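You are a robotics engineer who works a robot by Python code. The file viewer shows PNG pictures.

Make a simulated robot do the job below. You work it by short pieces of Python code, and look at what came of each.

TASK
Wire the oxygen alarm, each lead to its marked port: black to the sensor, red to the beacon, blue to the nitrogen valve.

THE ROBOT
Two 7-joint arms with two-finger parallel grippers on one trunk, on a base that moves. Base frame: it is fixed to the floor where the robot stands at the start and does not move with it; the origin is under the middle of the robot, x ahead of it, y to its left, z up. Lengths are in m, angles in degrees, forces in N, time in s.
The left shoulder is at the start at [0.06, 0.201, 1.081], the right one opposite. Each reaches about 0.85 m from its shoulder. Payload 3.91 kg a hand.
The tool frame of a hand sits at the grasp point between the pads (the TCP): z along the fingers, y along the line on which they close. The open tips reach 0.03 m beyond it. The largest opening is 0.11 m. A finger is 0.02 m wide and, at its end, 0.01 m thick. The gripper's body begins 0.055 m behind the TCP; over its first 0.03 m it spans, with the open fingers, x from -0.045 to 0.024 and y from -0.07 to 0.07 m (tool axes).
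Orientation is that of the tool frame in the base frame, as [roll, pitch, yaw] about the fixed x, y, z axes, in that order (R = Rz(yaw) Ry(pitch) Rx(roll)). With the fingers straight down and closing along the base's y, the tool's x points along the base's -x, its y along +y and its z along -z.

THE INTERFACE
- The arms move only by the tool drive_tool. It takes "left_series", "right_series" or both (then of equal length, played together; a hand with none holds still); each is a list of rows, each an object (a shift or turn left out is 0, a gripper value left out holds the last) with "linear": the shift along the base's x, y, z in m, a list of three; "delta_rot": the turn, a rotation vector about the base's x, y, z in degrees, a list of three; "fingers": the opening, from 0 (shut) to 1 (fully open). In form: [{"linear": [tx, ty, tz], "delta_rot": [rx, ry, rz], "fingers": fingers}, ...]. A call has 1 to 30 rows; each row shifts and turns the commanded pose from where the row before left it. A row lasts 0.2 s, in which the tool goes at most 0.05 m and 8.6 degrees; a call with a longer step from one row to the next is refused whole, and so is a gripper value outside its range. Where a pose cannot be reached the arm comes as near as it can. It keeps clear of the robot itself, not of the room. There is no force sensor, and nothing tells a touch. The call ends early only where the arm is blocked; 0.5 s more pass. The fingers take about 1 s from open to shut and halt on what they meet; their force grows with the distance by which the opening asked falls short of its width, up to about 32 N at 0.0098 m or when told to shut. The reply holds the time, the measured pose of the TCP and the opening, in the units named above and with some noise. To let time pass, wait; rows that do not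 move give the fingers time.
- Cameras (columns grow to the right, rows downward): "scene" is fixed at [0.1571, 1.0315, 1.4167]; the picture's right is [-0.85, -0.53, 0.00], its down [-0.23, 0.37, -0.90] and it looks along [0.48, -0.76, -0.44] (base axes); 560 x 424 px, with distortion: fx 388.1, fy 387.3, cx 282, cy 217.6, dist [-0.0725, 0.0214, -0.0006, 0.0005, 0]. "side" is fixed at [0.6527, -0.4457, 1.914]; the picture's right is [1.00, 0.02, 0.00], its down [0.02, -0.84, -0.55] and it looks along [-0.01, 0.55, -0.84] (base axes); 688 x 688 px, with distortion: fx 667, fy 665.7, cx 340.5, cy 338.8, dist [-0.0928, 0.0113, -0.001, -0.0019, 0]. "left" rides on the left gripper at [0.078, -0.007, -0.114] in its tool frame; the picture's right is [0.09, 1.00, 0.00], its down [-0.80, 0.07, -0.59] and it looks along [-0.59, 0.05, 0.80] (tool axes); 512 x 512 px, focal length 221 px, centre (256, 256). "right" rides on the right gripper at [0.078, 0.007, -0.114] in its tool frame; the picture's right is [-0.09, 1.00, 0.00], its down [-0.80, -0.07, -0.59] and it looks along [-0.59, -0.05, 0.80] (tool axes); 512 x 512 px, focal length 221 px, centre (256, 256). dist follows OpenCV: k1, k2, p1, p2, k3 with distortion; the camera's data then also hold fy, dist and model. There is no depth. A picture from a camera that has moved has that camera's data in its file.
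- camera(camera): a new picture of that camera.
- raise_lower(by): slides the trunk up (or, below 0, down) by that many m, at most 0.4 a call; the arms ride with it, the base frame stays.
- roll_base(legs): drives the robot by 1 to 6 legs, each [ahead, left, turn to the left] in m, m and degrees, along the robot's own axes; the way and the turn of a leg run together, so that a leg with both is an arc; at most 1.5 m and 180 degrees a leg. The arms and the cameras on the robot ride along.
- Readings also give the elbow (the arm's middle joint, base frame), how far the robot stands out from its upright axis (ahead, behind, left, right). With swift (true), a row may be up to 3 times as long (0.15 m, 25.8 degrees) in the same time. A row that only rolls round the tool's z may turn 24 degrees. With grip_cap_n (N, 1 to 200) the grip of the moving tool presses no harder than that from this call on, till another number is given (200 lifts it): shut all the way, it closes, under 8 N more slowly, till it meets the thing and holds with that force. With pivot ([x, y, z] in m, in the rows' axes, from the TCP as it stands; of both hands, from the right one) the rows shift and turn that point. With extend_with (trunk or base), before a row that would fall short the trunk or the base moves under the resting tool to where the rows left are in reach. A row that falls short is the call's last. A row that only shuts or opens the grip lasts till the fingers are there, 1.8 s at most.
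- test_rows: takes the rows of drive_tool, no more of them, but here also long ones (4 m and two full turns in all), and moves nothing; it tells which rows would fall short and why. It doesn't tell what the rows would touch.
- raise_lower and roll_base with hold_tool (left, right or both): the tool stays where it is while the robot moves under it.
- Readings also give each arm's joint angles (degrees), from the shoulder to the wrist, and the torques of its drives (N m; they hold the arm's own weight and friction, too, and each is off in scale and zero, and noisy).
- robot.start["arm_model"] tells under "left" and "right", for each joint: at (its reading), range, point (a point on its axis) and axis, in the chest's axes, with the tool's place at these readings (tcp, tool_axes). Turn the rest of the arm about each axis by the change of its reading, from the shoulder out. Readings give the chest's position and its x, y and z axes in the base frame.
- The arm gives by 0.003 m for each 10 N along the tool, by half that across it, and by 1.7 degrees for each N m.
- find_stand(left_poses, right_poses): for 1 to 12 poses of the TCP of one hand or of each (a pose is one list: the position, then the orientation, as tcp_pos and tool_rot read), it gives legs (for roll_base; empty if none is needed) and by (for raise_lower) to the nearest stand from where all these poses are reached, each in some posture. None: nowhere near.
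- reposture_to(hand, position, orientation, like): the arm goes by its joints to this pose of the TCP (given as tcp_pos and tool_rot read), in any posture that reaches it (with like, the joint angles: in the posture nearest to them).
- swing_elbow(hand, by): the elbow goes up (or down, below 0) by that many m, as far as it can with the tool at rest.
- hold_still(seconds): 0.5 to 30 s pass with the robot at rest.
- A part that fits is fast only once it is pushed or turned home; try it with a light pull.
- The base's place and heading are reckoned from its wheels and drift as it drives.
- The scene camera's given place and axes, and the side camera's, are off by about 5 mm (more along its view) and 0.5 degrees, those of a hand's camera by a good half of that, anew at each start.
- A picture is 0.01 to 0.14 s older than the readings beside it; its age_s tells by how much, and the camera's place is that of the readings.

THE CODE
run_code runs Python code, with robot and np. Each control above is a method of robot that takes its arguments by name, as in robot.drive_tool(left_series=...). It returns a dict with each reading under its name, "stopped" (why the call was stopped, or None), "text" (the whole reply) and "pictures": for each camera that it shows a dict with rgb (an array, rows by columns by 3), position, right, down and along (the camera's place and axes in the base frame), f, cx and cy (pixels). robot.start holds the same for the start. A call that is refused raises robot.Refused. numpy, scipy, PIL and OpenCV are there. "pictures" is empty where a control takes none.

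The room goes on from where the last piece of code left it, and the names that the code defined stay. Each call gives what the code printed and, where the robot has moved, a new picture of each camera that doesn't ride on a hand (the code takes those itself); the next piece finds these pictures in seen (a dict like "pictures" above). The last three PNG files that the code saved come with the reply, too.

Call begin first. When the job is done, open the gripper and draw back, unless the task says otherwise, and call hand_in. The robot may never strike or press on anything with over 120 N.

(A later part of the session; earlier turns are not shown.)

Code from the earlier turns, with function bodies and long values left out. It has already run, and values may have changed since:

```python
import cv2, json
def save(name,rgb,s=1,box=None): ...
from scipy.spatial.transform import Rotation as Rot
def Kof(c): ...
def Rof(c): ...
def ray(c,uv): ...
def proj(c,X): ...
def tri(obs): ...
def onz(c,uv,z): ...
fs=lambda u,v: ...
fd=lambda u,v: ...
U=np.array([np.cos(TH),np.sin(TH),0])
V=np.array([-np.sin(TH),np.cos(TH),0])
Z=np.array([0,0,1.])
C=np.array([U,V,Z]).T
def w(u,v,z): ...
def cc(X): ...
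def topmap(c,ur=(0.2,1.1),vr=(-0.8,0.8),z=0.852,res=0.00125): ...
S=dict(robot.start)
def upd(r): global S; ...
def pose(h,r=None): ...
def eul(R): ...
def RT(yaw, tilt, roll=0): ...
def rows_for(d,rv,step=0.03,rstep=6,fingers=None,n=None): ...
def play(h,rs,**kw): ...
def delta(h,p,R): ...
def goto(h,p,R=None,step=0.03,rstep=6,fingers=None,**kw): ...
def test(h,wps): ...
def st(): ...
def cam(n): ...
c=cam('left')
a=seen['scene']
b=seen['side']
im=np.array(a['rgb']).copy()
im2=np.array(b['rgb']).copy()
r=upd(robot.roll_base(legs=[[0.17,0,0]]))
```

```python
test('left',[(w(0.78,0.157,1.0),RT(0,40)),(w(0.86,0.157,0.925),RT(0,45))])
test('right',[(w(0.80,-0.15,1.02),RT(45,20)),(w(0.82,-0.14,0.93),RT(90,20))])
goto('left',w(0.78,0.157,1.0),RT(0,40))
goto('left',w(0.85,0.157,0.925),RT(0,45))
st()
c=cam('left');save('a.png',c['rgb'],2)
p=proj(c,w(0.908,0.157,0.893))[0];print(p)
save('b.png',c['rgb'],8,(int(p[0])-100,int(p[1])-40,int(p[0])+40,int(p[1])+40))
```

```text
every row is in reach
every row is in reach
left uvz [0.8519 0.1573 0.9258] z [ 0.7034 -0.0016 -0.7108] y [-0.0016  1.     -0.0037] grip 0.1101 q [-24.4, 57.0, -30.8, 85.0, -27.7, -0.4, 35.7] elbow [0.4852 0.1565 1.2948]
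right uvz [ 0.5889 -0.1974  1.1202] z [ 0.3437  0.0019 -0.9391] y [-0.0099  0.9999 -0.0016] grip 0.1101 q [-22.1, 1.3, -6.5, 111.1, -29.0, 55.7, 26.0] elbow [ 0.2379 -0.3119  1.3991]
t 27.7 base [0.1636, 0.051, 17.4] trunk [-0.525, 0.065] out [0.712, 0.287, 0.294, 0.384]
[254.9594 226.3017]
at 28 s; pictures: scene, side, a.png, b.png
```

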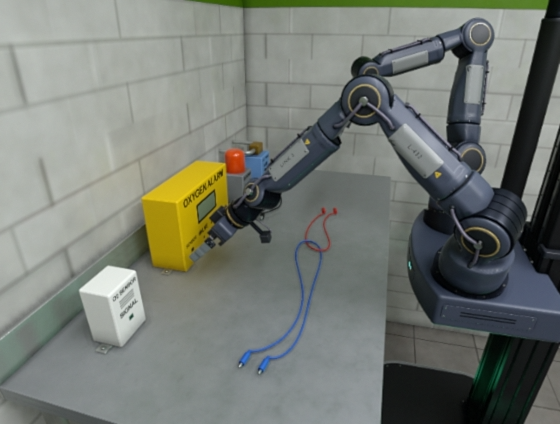

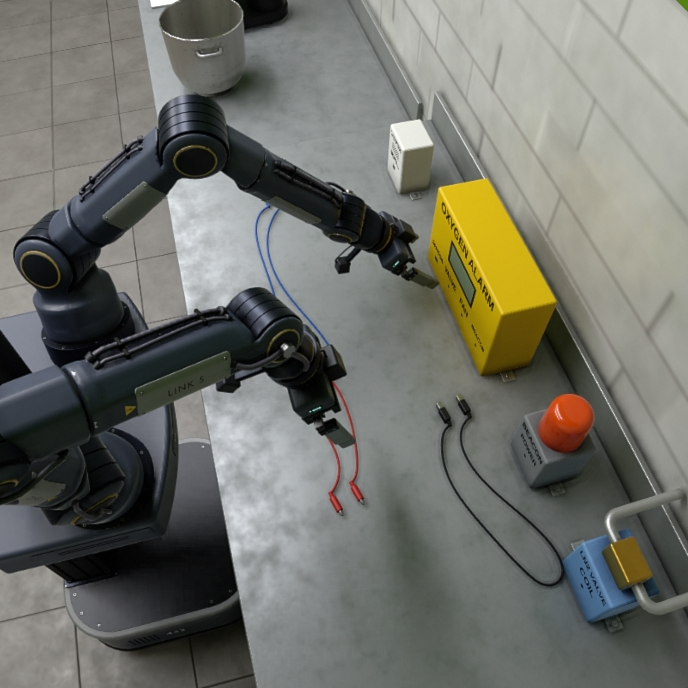

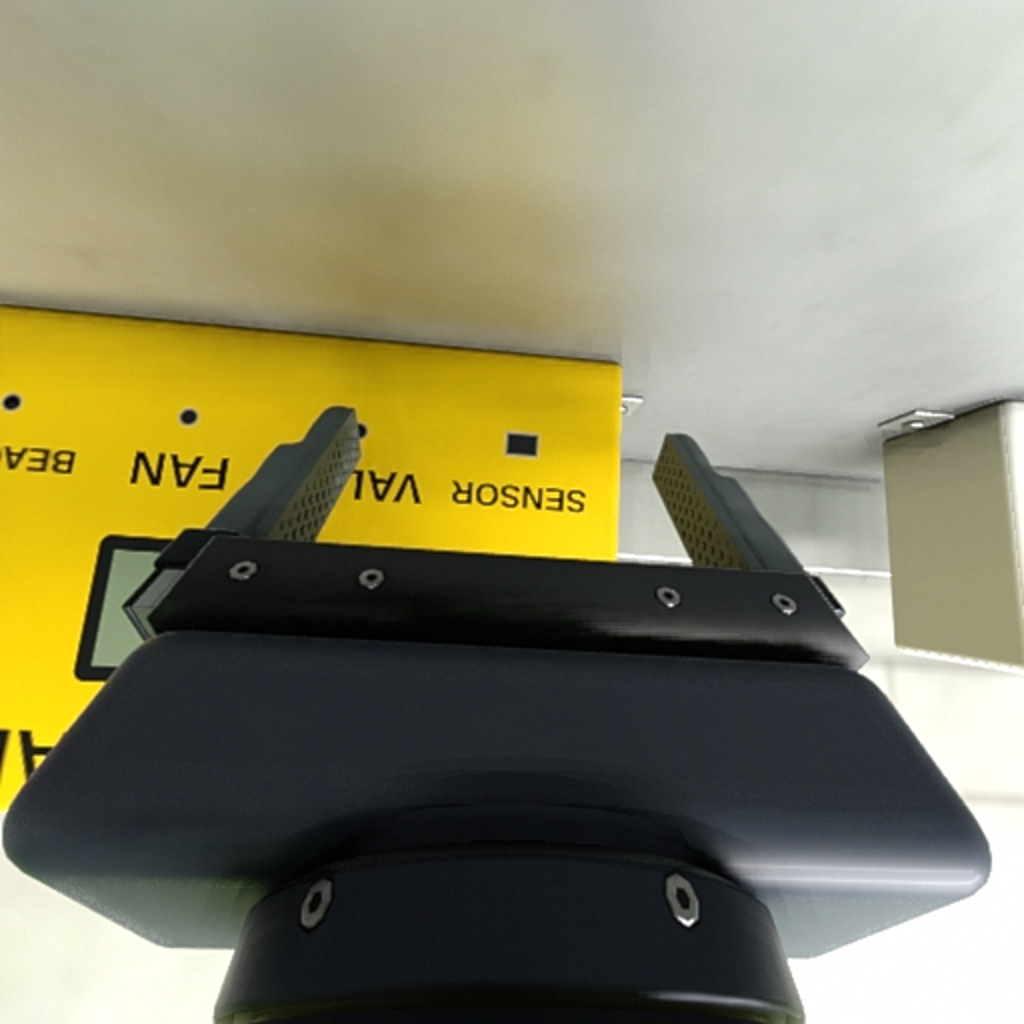

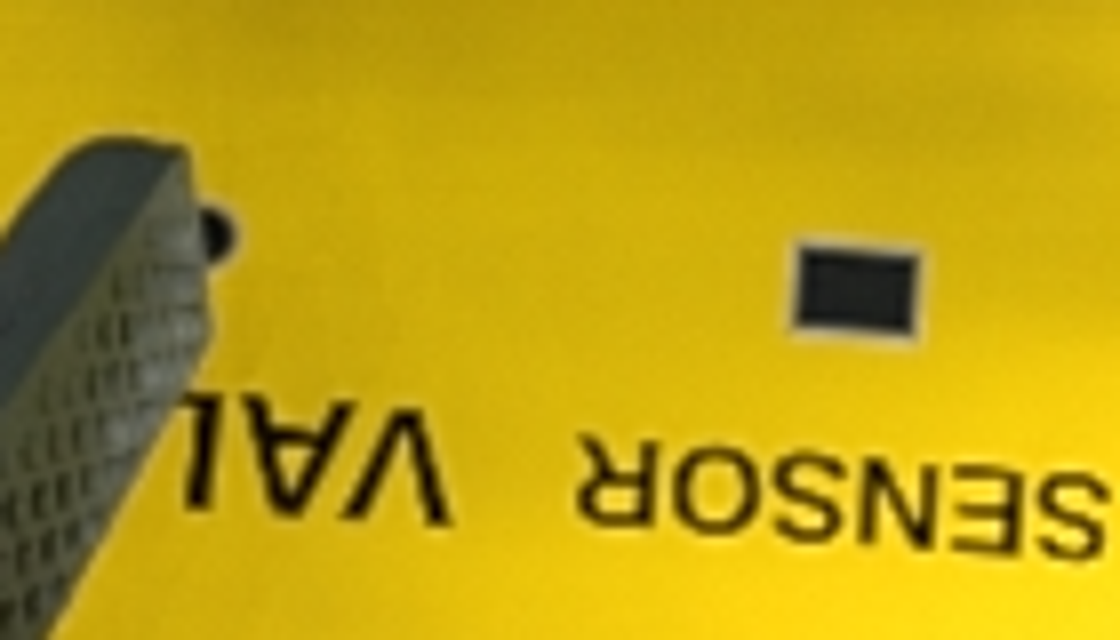

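```python
def snap(n,k=4):
    cs=[cam(n) for i in range(k)]
    c=dict(cs[0])
    c['rgb']=np.mean([x['rgb'].astype(np.float32) for x in cs],0)
    for key in('position','right','down','along'): c[key]=np.mean([x[key] for x in cs],0)
    c['sd']=(np.std([x['position'] for x in cs],0),np.std([x['along'] for x in cs],0));c['name']=n
    return c
def view(c,X,half=0.04,px=800,up=Z,gain=None):
    # virtual upright camera at the same place that looks at X
    o=np.array(c['position']);a=X-o;D=np.linalg.norm(a);a/=D
    r_=np.cross(a,up);r_/=np.linalg.norm(r_);d_=np.cross(a,r_)
    f=px/2*D/half
    vc={'position':o,'right':r_,'down':d_,'along':a,'f':f,'cx':px/2,'cy':px/2}
    ii,jj=np.meshgrid(np.arange(px),np.arange(px))
    Xs=o+a+((ii-px/2)/f)[...,None]*r_+((jj-px/2)/f)[...,None]*d_
    q=(Xs.reshape(-1,3)-o)@Rof(c)
    if 'dist' in c: p=proj(c,Xs.reshape(-1,3))
    else: p=q[:,:2]/q[:,2:]*c['f']+[c['cx'],c['cy']]
    p=p.reshape(px,px,2).astype(np.float32)
    im=cv2.remap(np.asarray(c['rgb'],np.float32),p[...,0],p[...,1],cv2.INTER_LANCZOS4)
    if gain: im=255*(np.clip(im,0,255)/255)**gain
    vc['rgb']=np.ascontiguousarray(np.clip(im,0,255).astype(np.uint8));return vc
c=snap('left',8);print(c['sd'])
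for i in range(4):
    r=upd(robot.hold_still(seconds=0.5));print(r['left_tcp_pos'],r['left_tool_rot'],r['left_grip_width'],r['left_joint torques'])
goto('left',w(0.76,0.25,1.02),RT(0,40))
goto('right',w(0.78,-0.15,1.02),RT(45,10))
goto('right',w(0.81,-0.11,0.92),RT(90,0))
st()
c2=snap('right');save('a.png',c2['rgb'],2)
save('b.png',view(c2,w(0.83,-0.145,0.856),0.05,1000,up=V,gain=0.7)['rgb'])
```

```text
(array([0., 0., 0.]), array([0., 0., 0.]))
[0.7692, 0.3981, 0.926] [-179.7, 44.7, -162.8] 0.1101 [-6.29, -15.43, -0.26, -5.4, -0.08, -0.66, -0.06]
[0.7691, 0.3981, 0.926] [-179.7, 44.7, -162.8] 0.1101 [-6.29, -15.32, -0.27, -5.42, -0.06, -0.63, -0.05]
[0.7691, 0.3981, 0.926] [-179.7, 44.7, -162.8] 0.1101 [-6.2, -15.22, -0.33, -5.4, -0.05, -0.65, -0.02]
[0.7691, 0.3981, 0.926] [-179.7, 44.7, -162.8] 0.1101 [-6.16, -15.39, -0.24, -5.44, -0.05, -0.64, -0.03]
left uvz [0.7609 0.2484 1.0182] z [ 0.6455  0.0041 -0.7638] y [-0.0016  1.      0.004 ] grip 0.1101 q [-13.4, 28.4, -19.0, 101.8, -33.5, 11.2, 22.7] elbow [0.3831 0.2708 1.3719]
right uvz [ 0.8089 -0.1098  0.9198] z [-0.0017  0.     -1.    ] y [-1.      0.0017  0.0017] grip 0.1101 q [-6.8, 64.2, 6.7, 51.6, -27.5, 70.2, -68.9] elbow [ 0.5322 -0.214   1.2329]
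t 35.6 base [0.1636, 0.051, 17.3] trunk [-0.525, 0.065] out [0.71, 0.287, 0.326, 0.289]
at 36 s; pictures: scene, side, a.png, b.png
```

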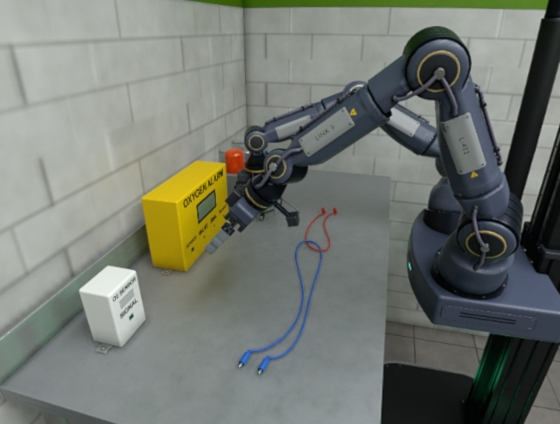

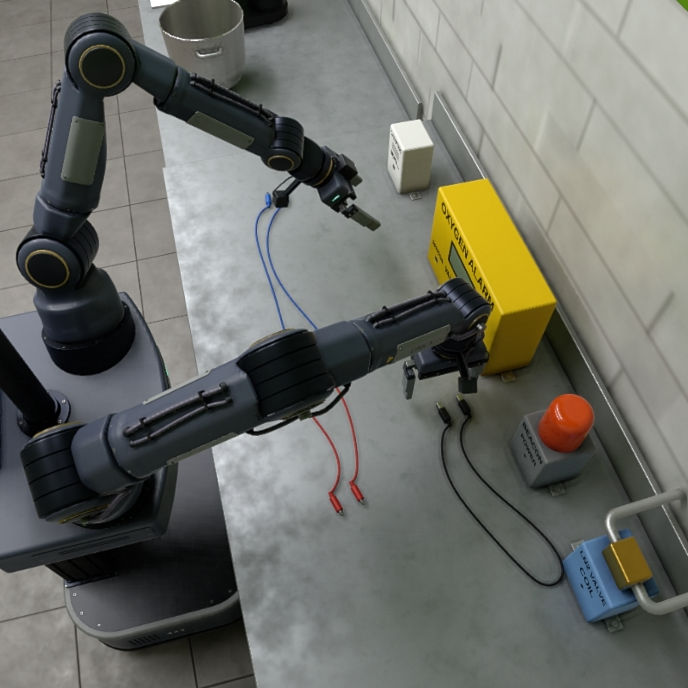

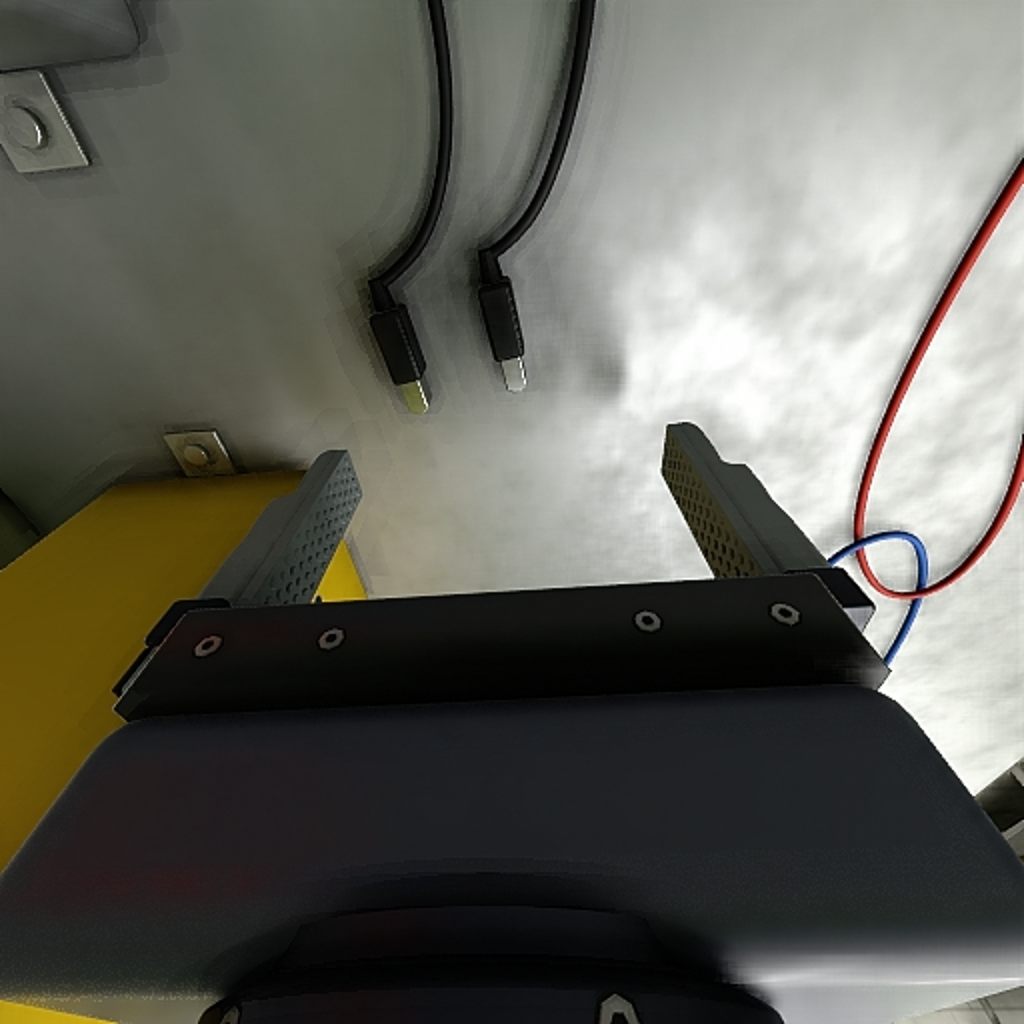

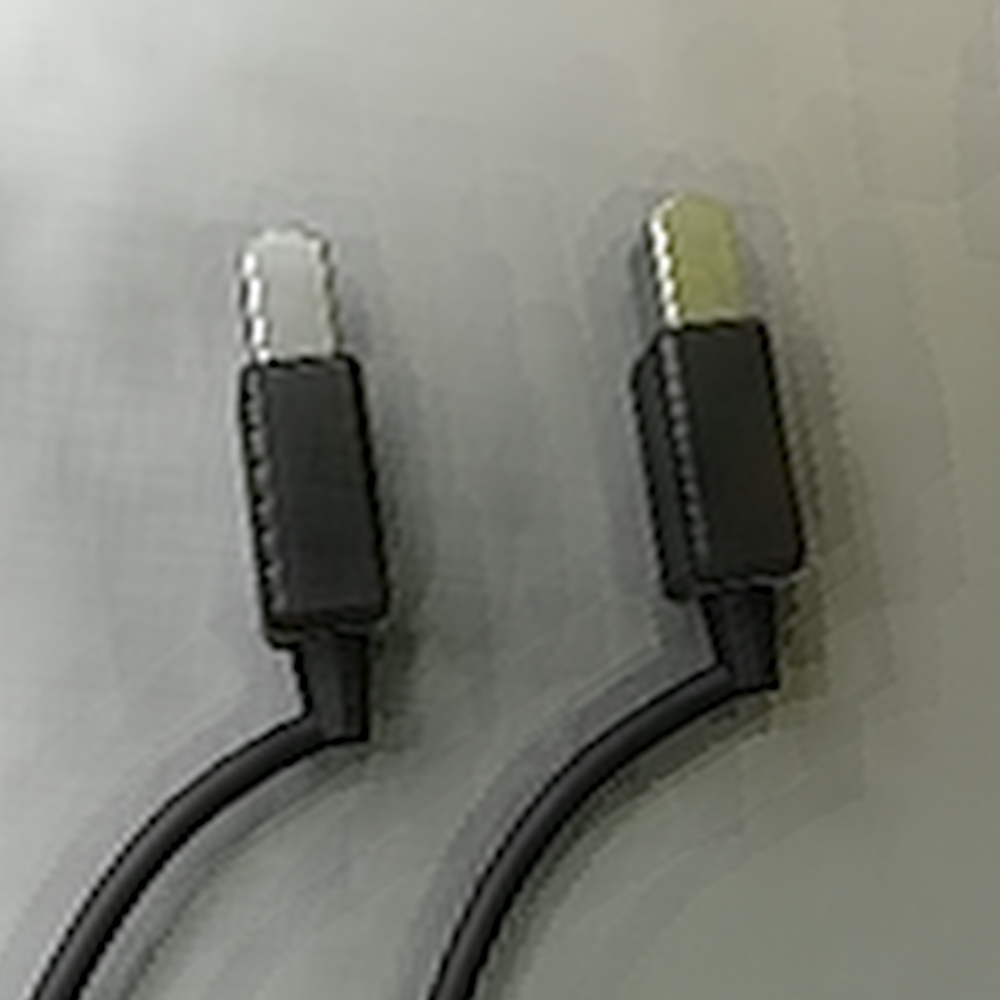

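```python
V_blk=[c2]
goto('right',w(0.76,-0.13,0.98),RT(45,25))
goto('right',w(0.80,-0.14,0.905),RT(0,40))
c3=snap('right');V_blk.append(c3)
save('a.png',view(c3,w(0.82,-0.145,0.858),0.04,900,gain=0.7)['rgb'])
goto('right',w(0.72,-0.28,1.02),RT(0,30))
test('left',[(w(0.74,0.05,1.0),RT(-45,30)),(w(0.79,-0.10,0.91),RT(-75,40))])
st()
```

```text
every row is in reach
left uvz [0.7607 0.2479 1.0183] z [ 0.6455  0.0041 -0.7638] y [-0.0016  1.      0.004 ] grip 0.1101 q [-13.2, 28.5, -18.8, 101.6, -33.4, 11.3, 22.6] elbow [0.3819 0.27   1.3744]
right uvz [ 0.7214 -0.2809  1.0178] z [ 0.5    -0.0017 -0.866 ] y [-0.0017  1.     -0.003 ] grip 0.1101 q [-15.1, 24.5, -26.9, 101.6, -8.1, 23.4, -5.1] elbow [ 0.3685 -0.2693  1.3823]
t 43.0 base [0.1636, 0.051, 17.4] trunk [-0.525, 0.065] out [0.62, 0.287, 0.326, 0.356]
at 43 s; pictures: scene, side, a.png
```

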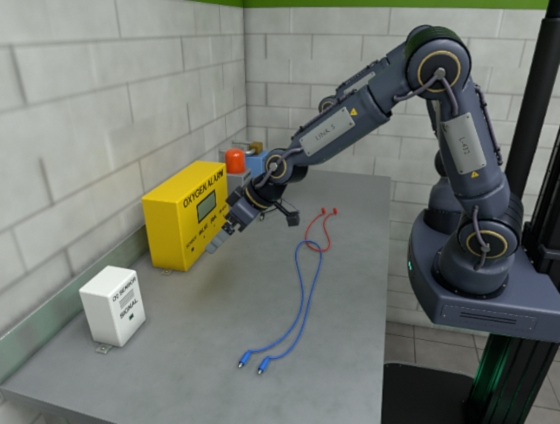

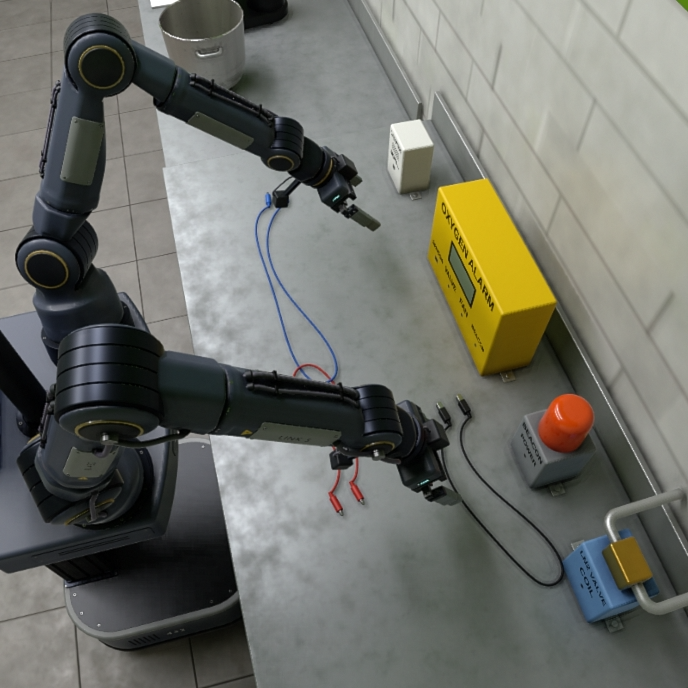

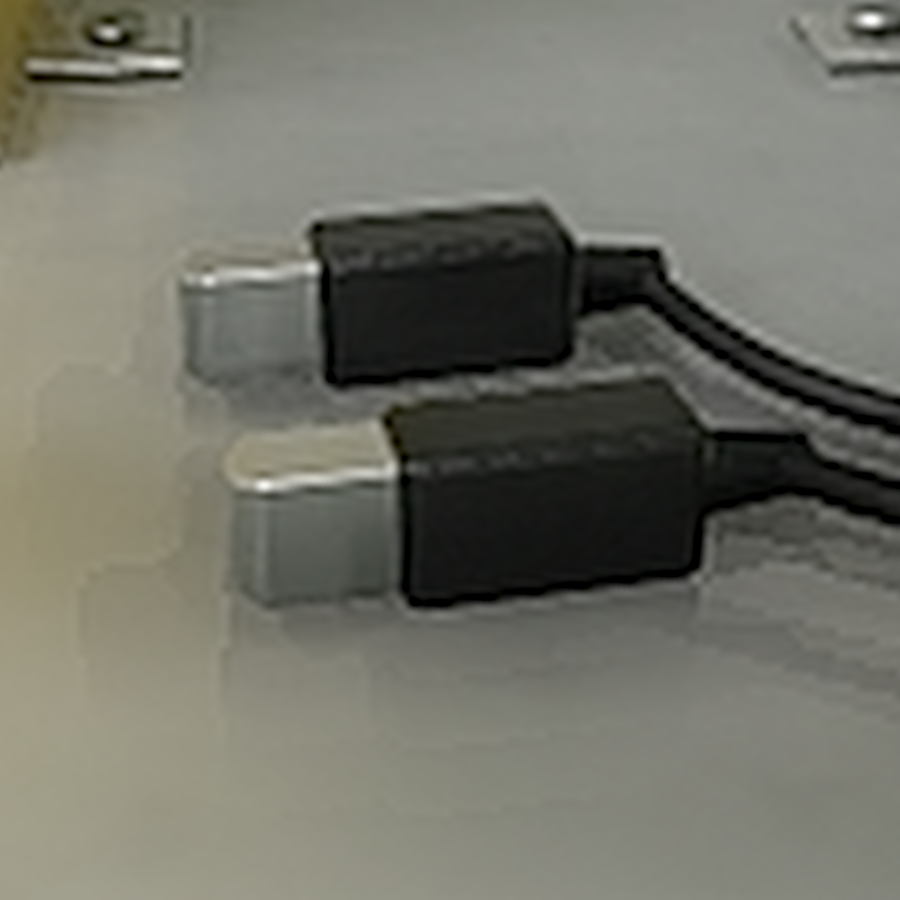

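```python
goto('left',w(0.74,0.05,1.0),RT(-45,30))
goto('left',w(0.79,-0.10,0.93),RT(-75,40))
test('left',[(w(0.82,-0.125,0.91),RT(-85,40))])
goto('left',w(0.815,-0.125,0.912),RT(-82,40))
c4=snap('left');V_blk.append(c4)
save('a.png',view(c4,w(0.83,-0.135,0.858),0.04,900,gain=0.8)['rgb'])
st()
```

```text
every row is in reach
left uvz [ 0.815  -0.1247  0.9112] z [ 0.0859 -0.637  -0.766 ] y [ 0.9901  0.1399 -0.0053] grip 0.1101 q [-4.5, 80.5, 39.0, 45.5, -26.1, 50.3, -58.3] elbow [0.5613 0.1995 1.1443]
right uvz [ 0.7212 -0.2821  1.0184] z [ 0.5    -0.0017 -0.866 ] y [-0.0017  1.     -0.003 ] grip 0.1101 q [-15.3, 24.5, -27.0, 101.6, -8.2, 23.4, -5.0] elbow [ 0.3685 -0.2693  1.3823]
t 48.0 base [0.1636, 0.051, 17.4] trunk [-0.525, 0.065] out [0.716, 0.287, 0.287, 0.357]
at 48 s; pictures: scene, side, a.png
```

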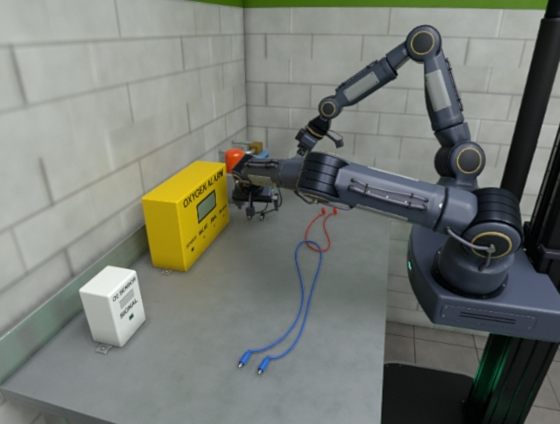

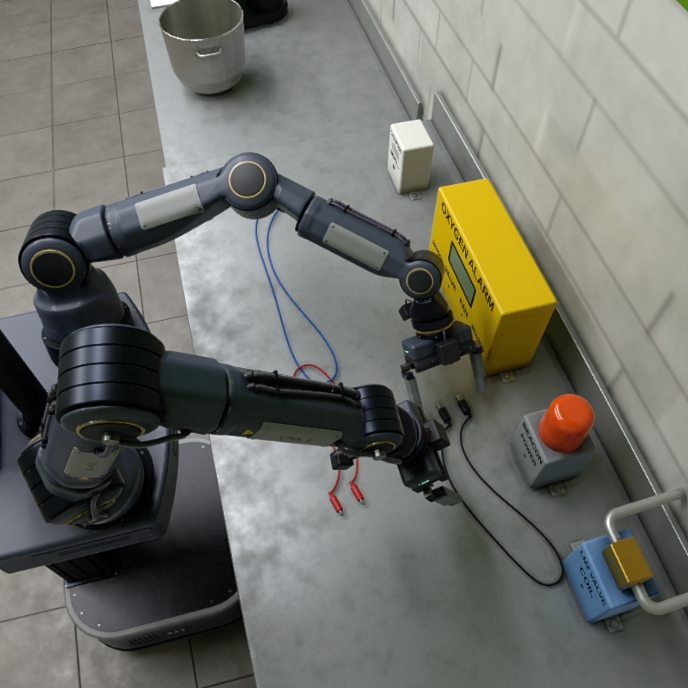

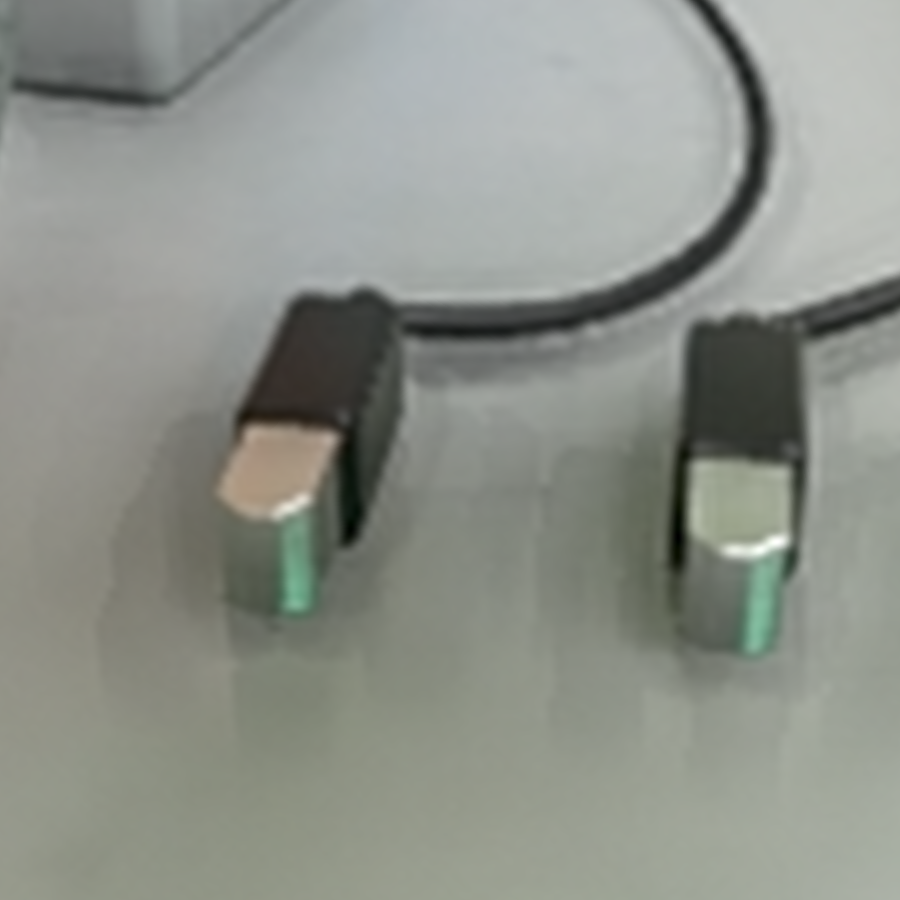

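```python
goto('left',w(0.76,-0.05,0.98),RT(-55,35))
goto('left',w(0.74,0.10,0.98),RT(0,40))
def snap(n,k=3):
    cs=[cam(n) for i in range(k)]
    c=dict(cs[-1])
    c['rgb']=np.mean([x['rgb'].astype(np.float32) for x in cs],0)
    for key in('position','right','down','along'): c[key]=np.mean([x[key] for x in cs],0)
    c['name']=n
    return c
def settle(t=0.5): return upd(robot.hold_still(seconds=t))
def shot(n,k=3):
    c=snap(n,k)
    if n in('left','right'): c['tcp']=pose(n);c['q']=S[n+'_joint angles'];c['grip']=S[n+'_grip_width']
    return c
CAL={'left':[],'right':[]}
pl=[(0.78,0.05,0.95,0,45,0),(0.84,0.055,0.92,0,40,0),(0.85,0.13,0.91,0,30,0),(0.82,0.10,0.95,-30,35,0),(0.80,0.06,0.93,-45,40,0),(0.82,0.12,0.95,20,35,0),(0.80,0.10,0.96,0,40,20),(0.80,0.08,0.96,0,40,-20),(0.80,0.08,1.02,0,30,0),(0.70,0.15,0.94,0,45,0)]
for u,v,z,yw,tl,rl in pl:
    goto('left',w(u,v,z),RT(yw,tl,rl));settle();CAL['left'].append(shot('left'))
goto('left',w(0.62,0.33,1.05),RT(0,30))
pr=[(0.76,-0.05,0.97,0,45,0),(0.84,0.0,0.92,0,40,0),(0.85,-0.02,0.91,0,30,0),(0.82,0.0,0.95,30,35,0),(0.80,0.04,0.93,45,40,0),(0.80,-0.04,0.95,-15,35,0),(0.80,0.0,0.96,0,40,20),(0.80,0.0,0.96,0,40,-20),(0.80,0.02,1.02,0,30,0),(0.70,-0.08,0.94,0,45,0)]
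for u,v,z,yw,tl,rl in pr:
    goto('right',w(u,v,z),RT(yw,tl,rl));settle();CAL['right'].append(shot('right'))
goto('right',w(0.66,-0.2,1.03),RT(0,30))
PORT={'SENSOR':w(0.908,0.157,0.893),'VALVE':w(0.908,0.087,0.893),'FAN':w(0.908,0.017,0.893),'BEACON':w(0.908,-0.053,0.893),'sensor':w(0.908,0.4336,0.892),'beacon':w(0.908,-0.2765,0.892),'valve':w(0.908,-0.4994,0.892)}
for h in CAL:
    ims=[]
    for c in CAL[h]:
        im=np.ascontiguousarray(c['rgb'].astype(np.uint8))
        for k,X in PORT.items():
            p=proj(c,X)[0]
            if np.abs(p).max()<2000: cv2.circle(im,(int(p[0]),int(p[1])),10,(255,0,0),1)
        ims.append(im[90:340])
    save(h+'.png',np.vstack([np.hstack(ims[i:i+2]) for i in range(0,10,2)]))
```

```text
goto residual left [ 0.0032  0.0004 -0.0005] [ 0.2052 -0.1464 -0.0717]
at 98 s; pictures: scene, side, left.png, right.png
```

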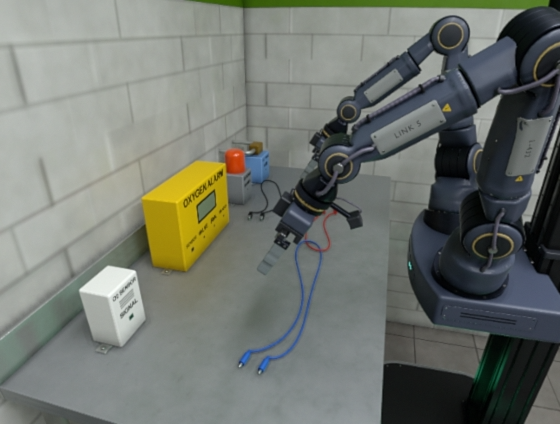

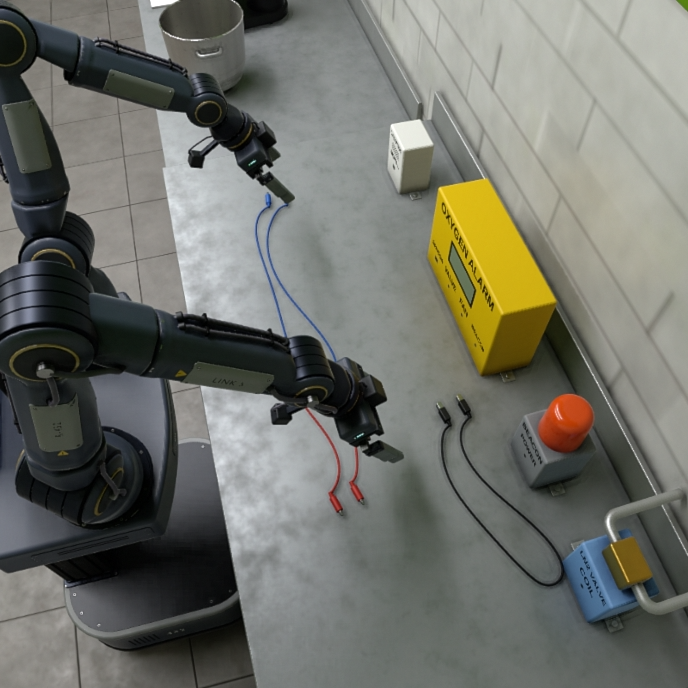

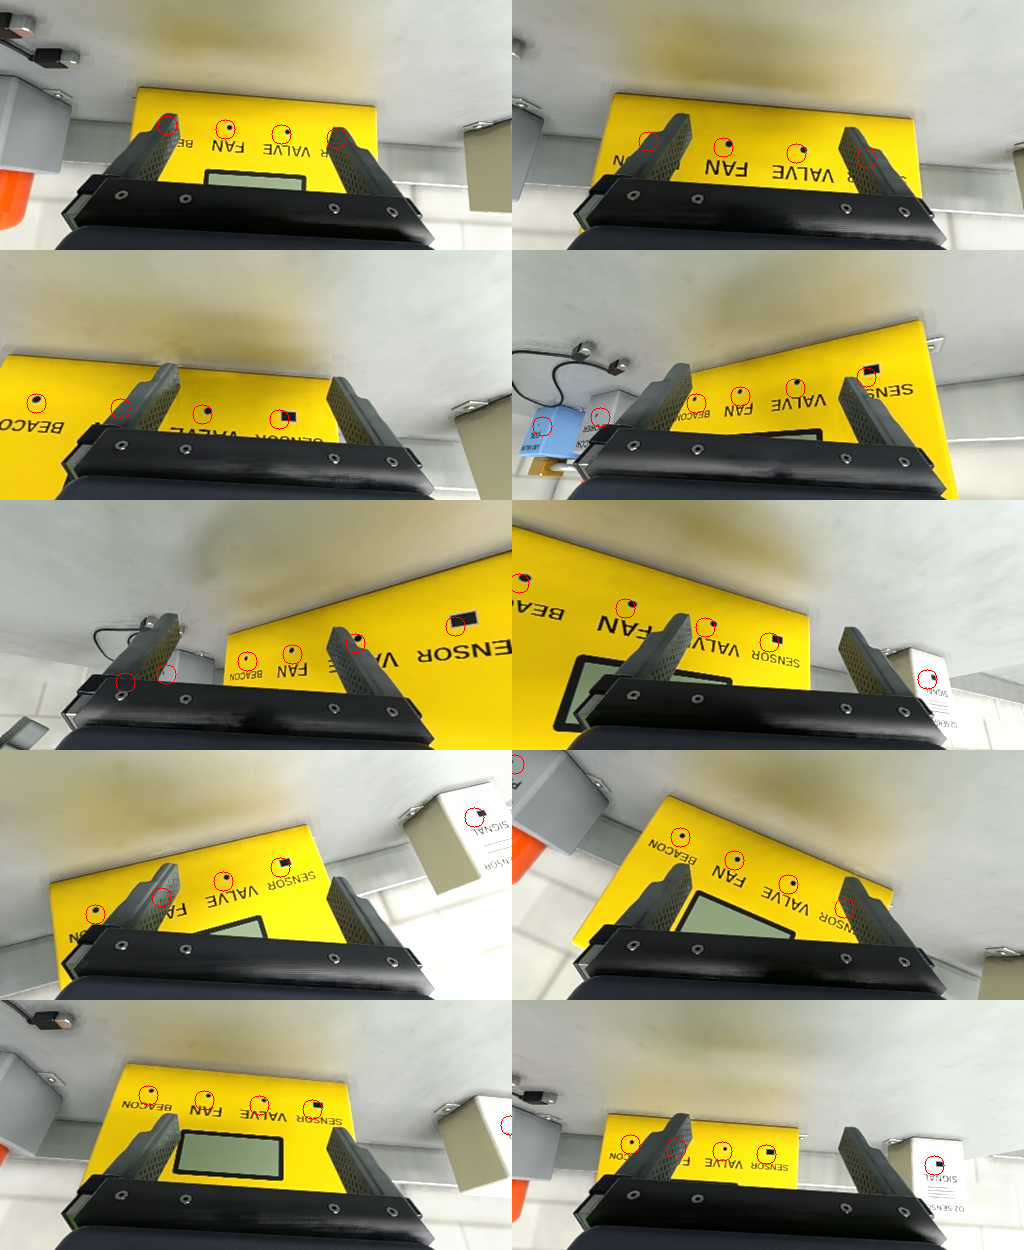

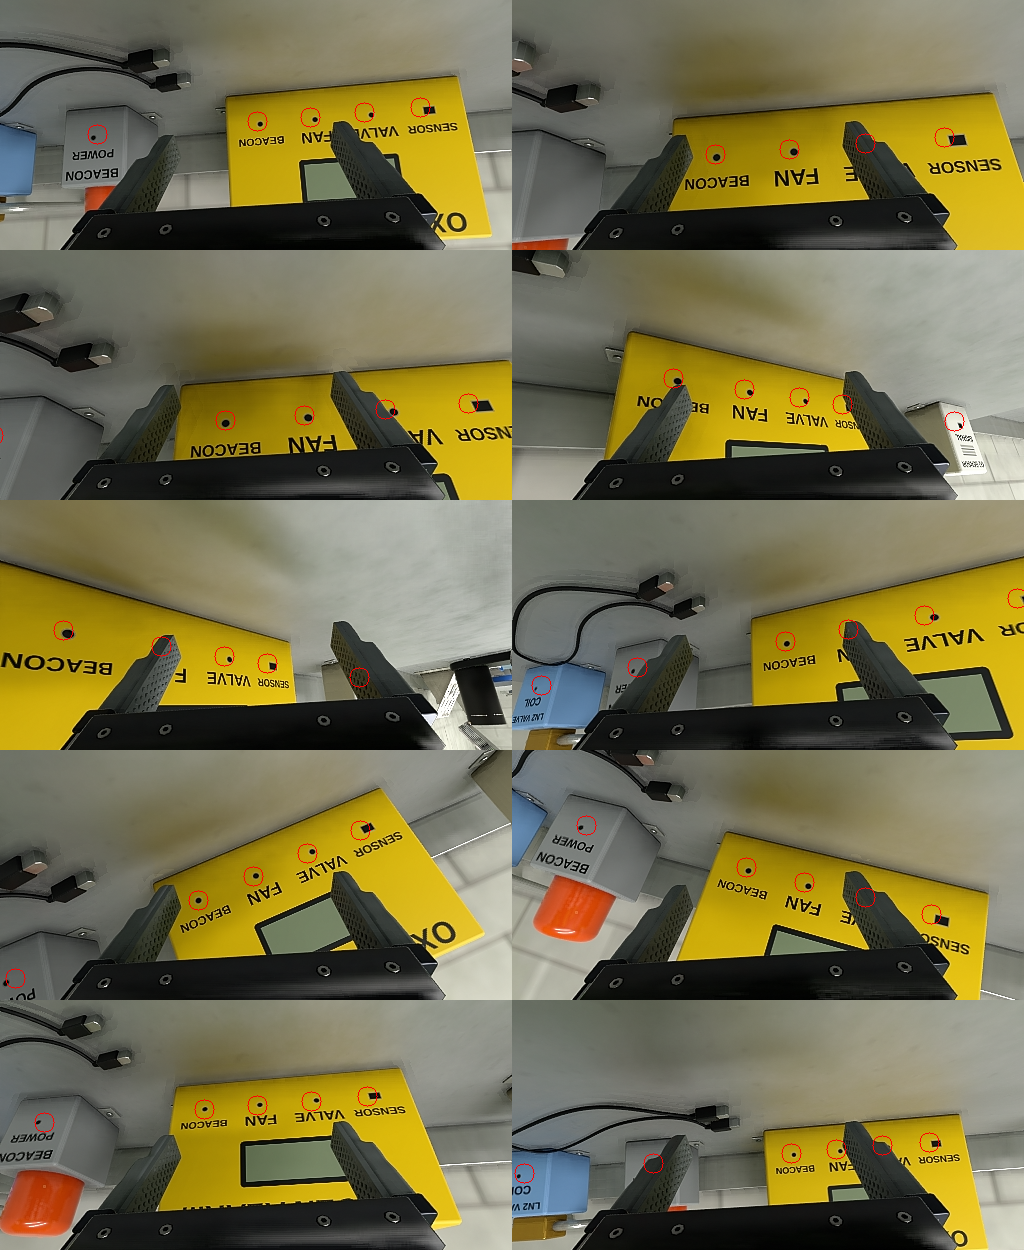

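```python
from scipy import ndimage as ndi
from scipy.optimize import least_squares
def blob(c,p,rad=14,maxd=16,dbg=False):
    g=np.asarray(c['rgb'],np.float32)[...,:2].mean(-1)
    x0,y0=int(round(p[0])),int(round(p[1]));W=rad+18
    xa,xb,ya,yb=max(0,x0-W),min(g.shape[1],x0+W),max(0,y0-W),min(g.shape[0],y0+W)
    if xb-xa<10 or yb-ya<10: return None
    s=g[ya:yb,xa:xb];bg=np.percentile(s,70)
    lab,n=ndi.label(s<bg*0.55);best=None
    for i in range(1,n+1):
        m=lab==i;ys,xs=np.nonzero(m)
        if m.sum()<4 or m.sum()>600 or xs.min()==0 or ys.min()==0 or xs.max()==s.shape[1]-1 or ys.max()==s.shape[0]-1: continue
        hull=cv2.contourArea(cv2.convexHull(np.stack([xs,ys],1).astype(np.int32)))
        if hull>m.sum()*1.1: continue
        m2=ndi.binary_dilation(m,iterations=1);ring=ndi.binary_dilation(m,iterations=3)&~m2
        b=np.median(s[ring]);lo=np.percentile(s[m],30)
        if s[ring].min()<0.55*b: continue
        wt=np.clip((b*0.9-s)/(b*0.9-lo),0,1)*m2
        cy,cx=ndi.center_of_mass(wt);q=np.array([cx+xa,cy+ya]);d=np.linalg.norm(q-p)
        if d<maxd and(best is None or d<best[0]): best=(d,q,wt.sum())
    return None if best is None else (best[1],best[2])
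OBS=[]
for h in CAL:
    for i,c in enumerate(CAL[h]):
        for k,X in PORT.items():
            if (X-c['position'])@c['along']<0.05: continue
            b=blob(c,proj(c,X)[0])
            if b: OBS.append((h,i,k,b[0],b[1]))
print(len(OBS))
def corr(c,x):
    d=dict(c);Rc=Rof(c);Rn=Rc@Rot.from_rotvec(x[3:6]).as_matrix()
    d['position']=c['position']+Rc@x[:3];d['right'],d['down'],d['along']=Rn.T;d['f']=c['f']*(1+(x[6] if len(x)>6 else 0));return d
names=list(PORT)
def fit(h,obs,usef=False):
    def res(x):
        r=[]
        for hh,i,k,q,a in obs:
            if hh!=h: continue
            j=names.index(k);r+=list(proj(corr(CAL[h][i],x[:7]),PORT[k]+x[7+3*j:10+3*j])[0]-q)
        return np.r_[r,x[:3]/0.005*0.3,x[3:6]/0.01*0.3,x[6]*(10 if usef else 1e5),x[7:]/0.02*0.3]
    s=least_squares(res,np.zeros(7+3*len(names)),loss='soft_l1',f_scale=0.5,x_scale=0.001)
    n=sum(o[0]==h for o in obs);return s.x,s.fun[:2*n].reshape(-1,2)
HE={}
for h in CAL:
  for usef in (True,False):
    x,r=fit(h,OBS,usef);HE[h]=x[:7]
    print(h,'dt',x[:3]*1000,'dr',np.degrees(x[3:6]),'df',x[6],'rms',np.sqrt((r**2).mean()),'med',np.median(np.abs(r)))
  for j,k in enumerate(names): print('  ',k,cc(PORT[k]+x[7+3*j:10+3*j]))
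  print([(o[1],o[2],tuple(np.round(e,1))) for o,e in zip([o for o in OBS if o[0]==h],r.tolist())].__repr__().replace('np.float64',''))
```

```text
79
left dt [-0.2497 -1.0154 -0.3179] dr [-0.502   0.5205  0.0305] df -0.009881968148174953 rms 1.9739663102851104 med 0.34791294761379277
left dt [ 0.0745 -0.779  -1.9304] dr [-0.4195  0.4286  0.0356] df -5.064279227369403e-09 rms 1.9813832576998365 med 0.4210776774318248
   SENSOR [0.8994 0.1641 0.892 ]
   VALVE [0.899  0.0938 0.8923]
   FAN [0.8989 0.024  0.8921]
   BEACON [ 0.8993 -0.0459  0.8924]
   sensor [0.8991 0.4403 0.8916]
   beacon [ 0.9653 -0.4089  0.8836]
   valve [ 0.918  -0.5504  0.9042]
[(0, 'VALVE', ((-0.2), (-0.3))), (0, 'FAN', ((0.2), (-0.4))), (1, 'VALVE', ((-0.2), (0.3))), (1, 'FAN', ((0.2), (0.1))), (2, 'SENSOR', ((-0.5), (-1.3))), (2, 'VALVE', ((-0.3), (-1.1))), (2, 'BEACON', ((0.0), (-0.9))), (3, 'SENSOR', ((0.4), (1.0))), (3, 'VALVE', ((0.3), (0.8))), (3, 'FAN', ((0.2), (0.5))), (3, 'BEACON', ((0.1), (0.6))), (3, 'beacon', ((-0.3), (-1.3))), (3, 'valve', ((0.5), (-0.5))), (4, 'SENSOR', ((-0.2), (-0.2))), (4, 'FAN', ((-0.1), (-0.2))), (4, 'BEACON', ((-0.1), (0.1))), (4, 'beacon', ((0.6), (9.6))), (4, 'valve', ((-6.1), (9.9))), (5, 'SENSOR', ((-0.1), (0.7))), (5, 'VALVE', ((-0.0), (0.8))), (5, 'FAN', ((0.1), (0.6))), (5, 'BEACON', ((-0.2), (1.0))), (5, 'sensor', ((-0.9), (0.3))), (6, 'SENSOR', ((0.9), (-1.0))), (6, 'VALVE', ((0.9), (-0.9))), (6, 'FAN', ((-5.0), (5.2))), (6, 'BEACON', ((1.0), (-0.6))), (6, 'sensor', ((0.2), (-1.3))), (7, 'VALVE', ((1.3), (-0.2))), (7, 'FAN', ((1.2), (-0.6))), (7, 'BEACON', ((0.7), (-0.7))), (8, 'SENSOR', ((-0.0), (0.0))), (8, 'VALVE', ((-0.3), (-0.1))), (8, 'FAN', ((-0.4), (-0.3))), (8, 'BEACON', ((-0.7), (-0.1))), (9, 'SENSOR', ((0.0), (0.4))), (9, 'VALVE', ((-0.3), (0.4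))), (9, 'BEACON', ((-0.7), (0.5))), (9, 'sensor', ((-0.1), (0.2)))]
right dt [ 2.7178 -4.1062  0.9877] dr [ 0.0704  0.3679 -0.6975] df 0.008529943975528238 rms 1.172537988719516 med 0.2703534624034205
right dt [ 3.3476 -4.4947  2.4283] dr [-0.0116  0.2338 -0.7149] df 3.066319637055256e-09 rms 1.173594618167889 med 0.3030361210660999
   SENSOR [0.9014 0.1653 0.8914]
   VALVE [0.899  0.0936 0.8938]
   FAN [0.9007 0.0239 0.8937]
   BEACON [ 0.9015 -0.0462  0.894 ]
   sensor [0.9241 0.5085 0.8779]
   beacon [ 0.9028 -0.272   0.8963]
   valve [ 0.9084 -0.4999  0.8962]
[(0, 'SENSOR', ((0.2), (-0.5))), (0, 'VALVE', ((0.3), (-0.0))), (0, 'FAN', ((0.1), (-0.3))), (0, 'BEACON', ((0.1), (-0.6))), (0, 'beacon', ((0.3), (-0.7))), (1, 'SENSOR', ((0.1), (-0.2))), (1, 'FAN', ((-0.4), (0.3))), (1, 'BEACON', ((-0.7), (-0.0))), (2, 'SENSOR', ((0.5), (0.0))), (2, 'FAN', ((1.6), (0.3))), (2, 'BEACON', ((1.7), (0.1))), (3, 'VALVE', ((-0.2), (-0.6))), (3, 'FAN', ((-0.5), (-0.5))), (3, 'sensor', ((0.2), (-0.4))), (4, 'SENSOR', ((-0.2), (-0.5))), (4, 'VALVE', ((0.4), (0.3))), (4, 'FAN', ((3.1), (-9.1))), (4, 'BEACON', ((-0.1), (0.1))), (4, 'sensor', ((-0.3), (0.5))), (5, 'VALVE', ((-0.1), (-0.2))), (5, 'BEACON', ((-0.2), (-0.4))), (5, 'beacon', ((-0.6), (-0.1))), (5, 'valve', ((0.1), (-0.3))), (6, 'SENSOR', ((-0.8), (0.0))), (6, 'VALVE', ((-0.4), (0.3))), (6, 'FAN', ((-0.3), (0.2))), (6, 'BEACON', ((-0.1), (-0.1))), (6, 'beacon', ((0.6), (-0.1))), (7, 'SENSOR', ((-0.5), (-0.0))), (7, 'FAN', ((-0.2), (0.2))), (7, 'BEACON', ((0.0), (-0.0))), (7, 'beacon', ((-0.3), (-0.1))), (8, 'SENSOR', ((0.5), (0.7))), (8, 'VALVE', ((0.1), (0.4))), (8, 'FAN', ((0.2), (0.5))), (8, 'BEACON', ((0.2), (0.6))), (8, 'beacon', ((-0.3), (0.7))), (9, 'SENSOR', ((-0.3), (1.2))), (9, 'BEACON', ((0.0), (1.2))), (9, 'valve',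 ((-0.1), (0.3)))]
at 98 s; pictures: none, as the robot has not moved
```

```python
bad={('left',4,'beacon'),('left',4,'valve'),('left',6,'FAN'),('right',4,'FAN'),('left',3,'beacon'),('left',3,'valve')}
OB=[o for o in OBS if o[:3] not in bad]
def tcpcorr(c,e):
    # small error of the hand's pose about its wrist
    p,R=c['tcp'];wr=p-R[:,2]*0.2;dR=Rot.from_rotvec(e[3:]).as_matrix();d=dict(c)
    d['position']=wr+dR@(c['position']-wr)+e[:3]
    for k in('right','down','along'): d[k]=dR@c[k]
    return d
def ports_of(g):
    # g: u0,yaw,z,v0,dv,vs,vb,vv
    vs={'SENSOR':g[3],'VALVE':g[3]-g[4],'FAN':g[3]-2*g[4],'BEACON':g[3]-3*g[4],'sensor':g[5],'beacon':g[6],'valve':g[7]}
    return {k:w(g[0]+g[1]*v,v,g[2]) for k,v in vs.items()}
g0=np.array([0.9,0,0.892,0.164,0.07,0.44,-0.27,-0.495])
def res(x):
    g=x[:8];he={'left':x[8:15],'right':x[15:22]};E=x[22:].reshape(2,10,6);Pp=ports_of(g);r=[]
    cs={(h,i):corr(tcpcorr(CAL[h][i],E[j,i]),he[h]) for j,h in enumerate(('left','right')) for i in range(10)}
    for h,i,k,q,a in OB:
        c=cs[h,i];X=(Pp[k]-c['position'])@Rof(c);r+=list((X[:2]/X[2]*c['f']+256-q)/0.15)
    pri=[np.r_[he[h][:3]/0.003,he[h][3:6]/0.005,he[h][6]/0.003] for h in he]
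    return np.r_[r,pri[0],pri[1],(E[...,:3]/0.0005).ravel(),(E[...,3:]/0.002).ravel()]
s=least_squares(res,np.r_[g0,np.zeros(134)],loss='soft_l1',x_scale=0.001,max_nfev=25)
x=s.x;print(x[:8]);HE={'left':x[8:15],'right':x[15:22]}
for h in HE: print(h,HE[h][:3]*1000,np.degrees(HE[h][3:6]),HE[h][6])
print('px rms',np.sqrt((s.fun[:2*len(OB)]**2).mean())*0.15)
E=x[22:].reshape(2,10,6);print(E[...,:3].std((0,1))*1000,np.degrees(E[...,3:].std((0,1))))
PORT=ports_of(x[:8])
def cal(c): return corr(c,HE[c['name']])
ims=[]
for h in HE:
    c=cal(CAL[h][0]);p,R=c['tcp']
    for sg in(-1,1):
        vc=view(c,p+R@[0,sg*0.055,0.015],0.025,500,up=-R[:,0],gain=0.7)
        poly=[p+R@[a,sg*0.055,b] for a,b in[(0.01,-0.02),(0.01,0.03),(-0.01,0.03),(-0.01,-0.02)]]
        cv2.polylines(vc['rgb'],[np.round(proj(vc,np.array(poly))).astype(np.int32)],False,(255,0,0),1);ims.append(vc['rgb'])
save('a.png',np.vstack([np.hstack(ims[:2]),np.hstack(ims[2:])]))
```

```text
[ 0.8996 -0.0012  0.8938  0.1633  0.0699  0.4387 -0.2717 -0.4923]
left [ 0.8501  1.162  -1.0055] [-0.3507  0.1559  0.0259] -0.003579606221435691
right [ 3.6082 -4.1978  1.4816] [ 0.1192  0.012  -0.1333] 0.0019733477433697784
px rms 0.13881641942056797
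[0.3518 0.453  0.4356] [0.0577 0.0682 0.0539]
at 98 s; pictures: a.png
```

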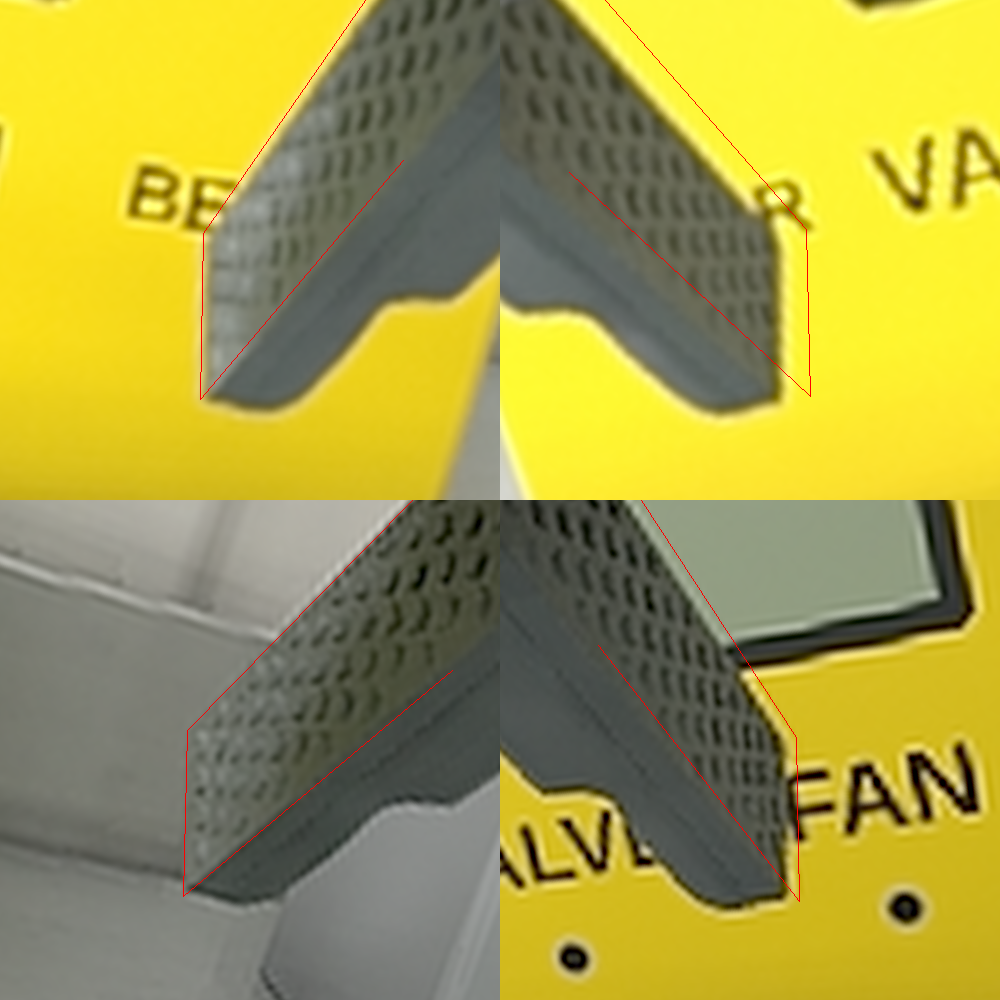

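```python
FO=[]
cor={('left',-1):[(211,236),(207,398)],('left',1):[(278,232),(279,397)],('right',-1):[(189,233),(186,393)],('right',1):[(283,242),(287,395)]}
for (h,sg),l in cor.items():
    c=cal(CAL[h][0]);p,R=c['tcp'];vc=view(c,p+R@[0,sg*0.055,0.015],0.025,500,up=-R[:,0])
    for sx,uv in zip((-1,1),l):
        o,d=ray(vc,uv);FO.append((h,sg,sx,proj(c,o+d*0.15)[0]))
def res2(x):
    r=list(res(x[:-3]));he={'left':x[8:15],'right':x[15:22]}
    for h,sg,sx,q in FO:
        c=corr(CAL[h][0],he[h]);p,R=c['tcp'];X=p+R@[sx*(0.01+x[-3]),sg*(0.055+x[-2]),0.03+x[-1]]
        r+=list((proj(c,X)[0]-q)/(0.25 if sx>0 else 0.5))
    return np.r_[r,x[-3:]/0.001]
s=least_squares(res2,np.r_[x,0,0,0],loss='soft_l1',x_scale=0.001,max_nfev=25)
x2=s.x;print(x2[:8],x2[-3:]*1000);HE={'left':x2[8:15],'right':x2[15:22]}
for h in HE: print(h,HE[h][:3]*1000,np.degrees(HE[h][3:6]),HE[h][6])
print(s.fun[-19:-3],s.cost)
PORT=ports_of(x2[:8])
def ortho(c,cen,e1,e2,half=0.04,px=800,gain=0.7,grid=0.01):
    # picture of the plane through cen, e1 to the right and e2 up
    ii,jj=np.meshgrid(np.arange(px),np.arange(px));s_=2*half/px
    Xs=cen+((ii-px/2)*s_)[...,None]*e1-((jj-px/2)*s_)[...,None]*e2
    if 'dist' in c: p=proj(c,Xs.reshape(-1,3))
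    else:
        q=(Xs.reshape(-1,3)-c['position'])@Rof(c);p=q[:,:2]/q[:,2:]*c['f']+[c['cx'],c['cy']]
    p=p.reshape(px,px,2).astype(np.float32)
    im=cv2.remap(np.asarray(c['rgb'],np.float32),p[...,0],p[...,1],cv2.INTER_LANCZOS4)
    im=np.ascontiguousarray((255*(np.clip(im,0,255)/255)**gain).astype(np.uint8))
    if grid:
        for k in range(-int(half/grid),int(half/grid)+1):
            for l in range(-int(half/grid),int(half/grid)+1):
                cv2.drawMarker(im,(int(round(px/2+k*grid/s_)),int(round(px/2+l*grid/s_))),(0,255,255) if(k or l) else(255,0,255),cv2.MARKER_CROSS,5 if(k or l) else 15,1)
    return im
def top(c,u,v,z,**k): return ortho(c,w(u,v,z),-V,U,**k)
save('a.png',np.hstack([top(cal(c),0.825,-0.14,0.865,px=500) for c in V_blk]))
```

```text
[ 0.8993 -0.0017  0.8939  0.1623  0.0698  0.4367 -0.272  -0.492 ] [-0.3757  1.2127 -0.1007]
left [0.0615 0.8791 0.2573] [-0.3677  0.124  -0.0102] -0.006434595292154553
right [ 3.0412 -4.1916  0.2698] [ 0.1413  0.0158 -0.1561] 0.006451786801851866
[ 0.8536  0.0734  0.7473  1.0252 -1.9578 -1.3228 -5.0768 -0.8189 -0.7023
  0.4223 -1.0228  1.0836  0.3719  0.3296  2.3546 -1.5128] 57.34660433838453
at 98 s; pictures: a.png
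```

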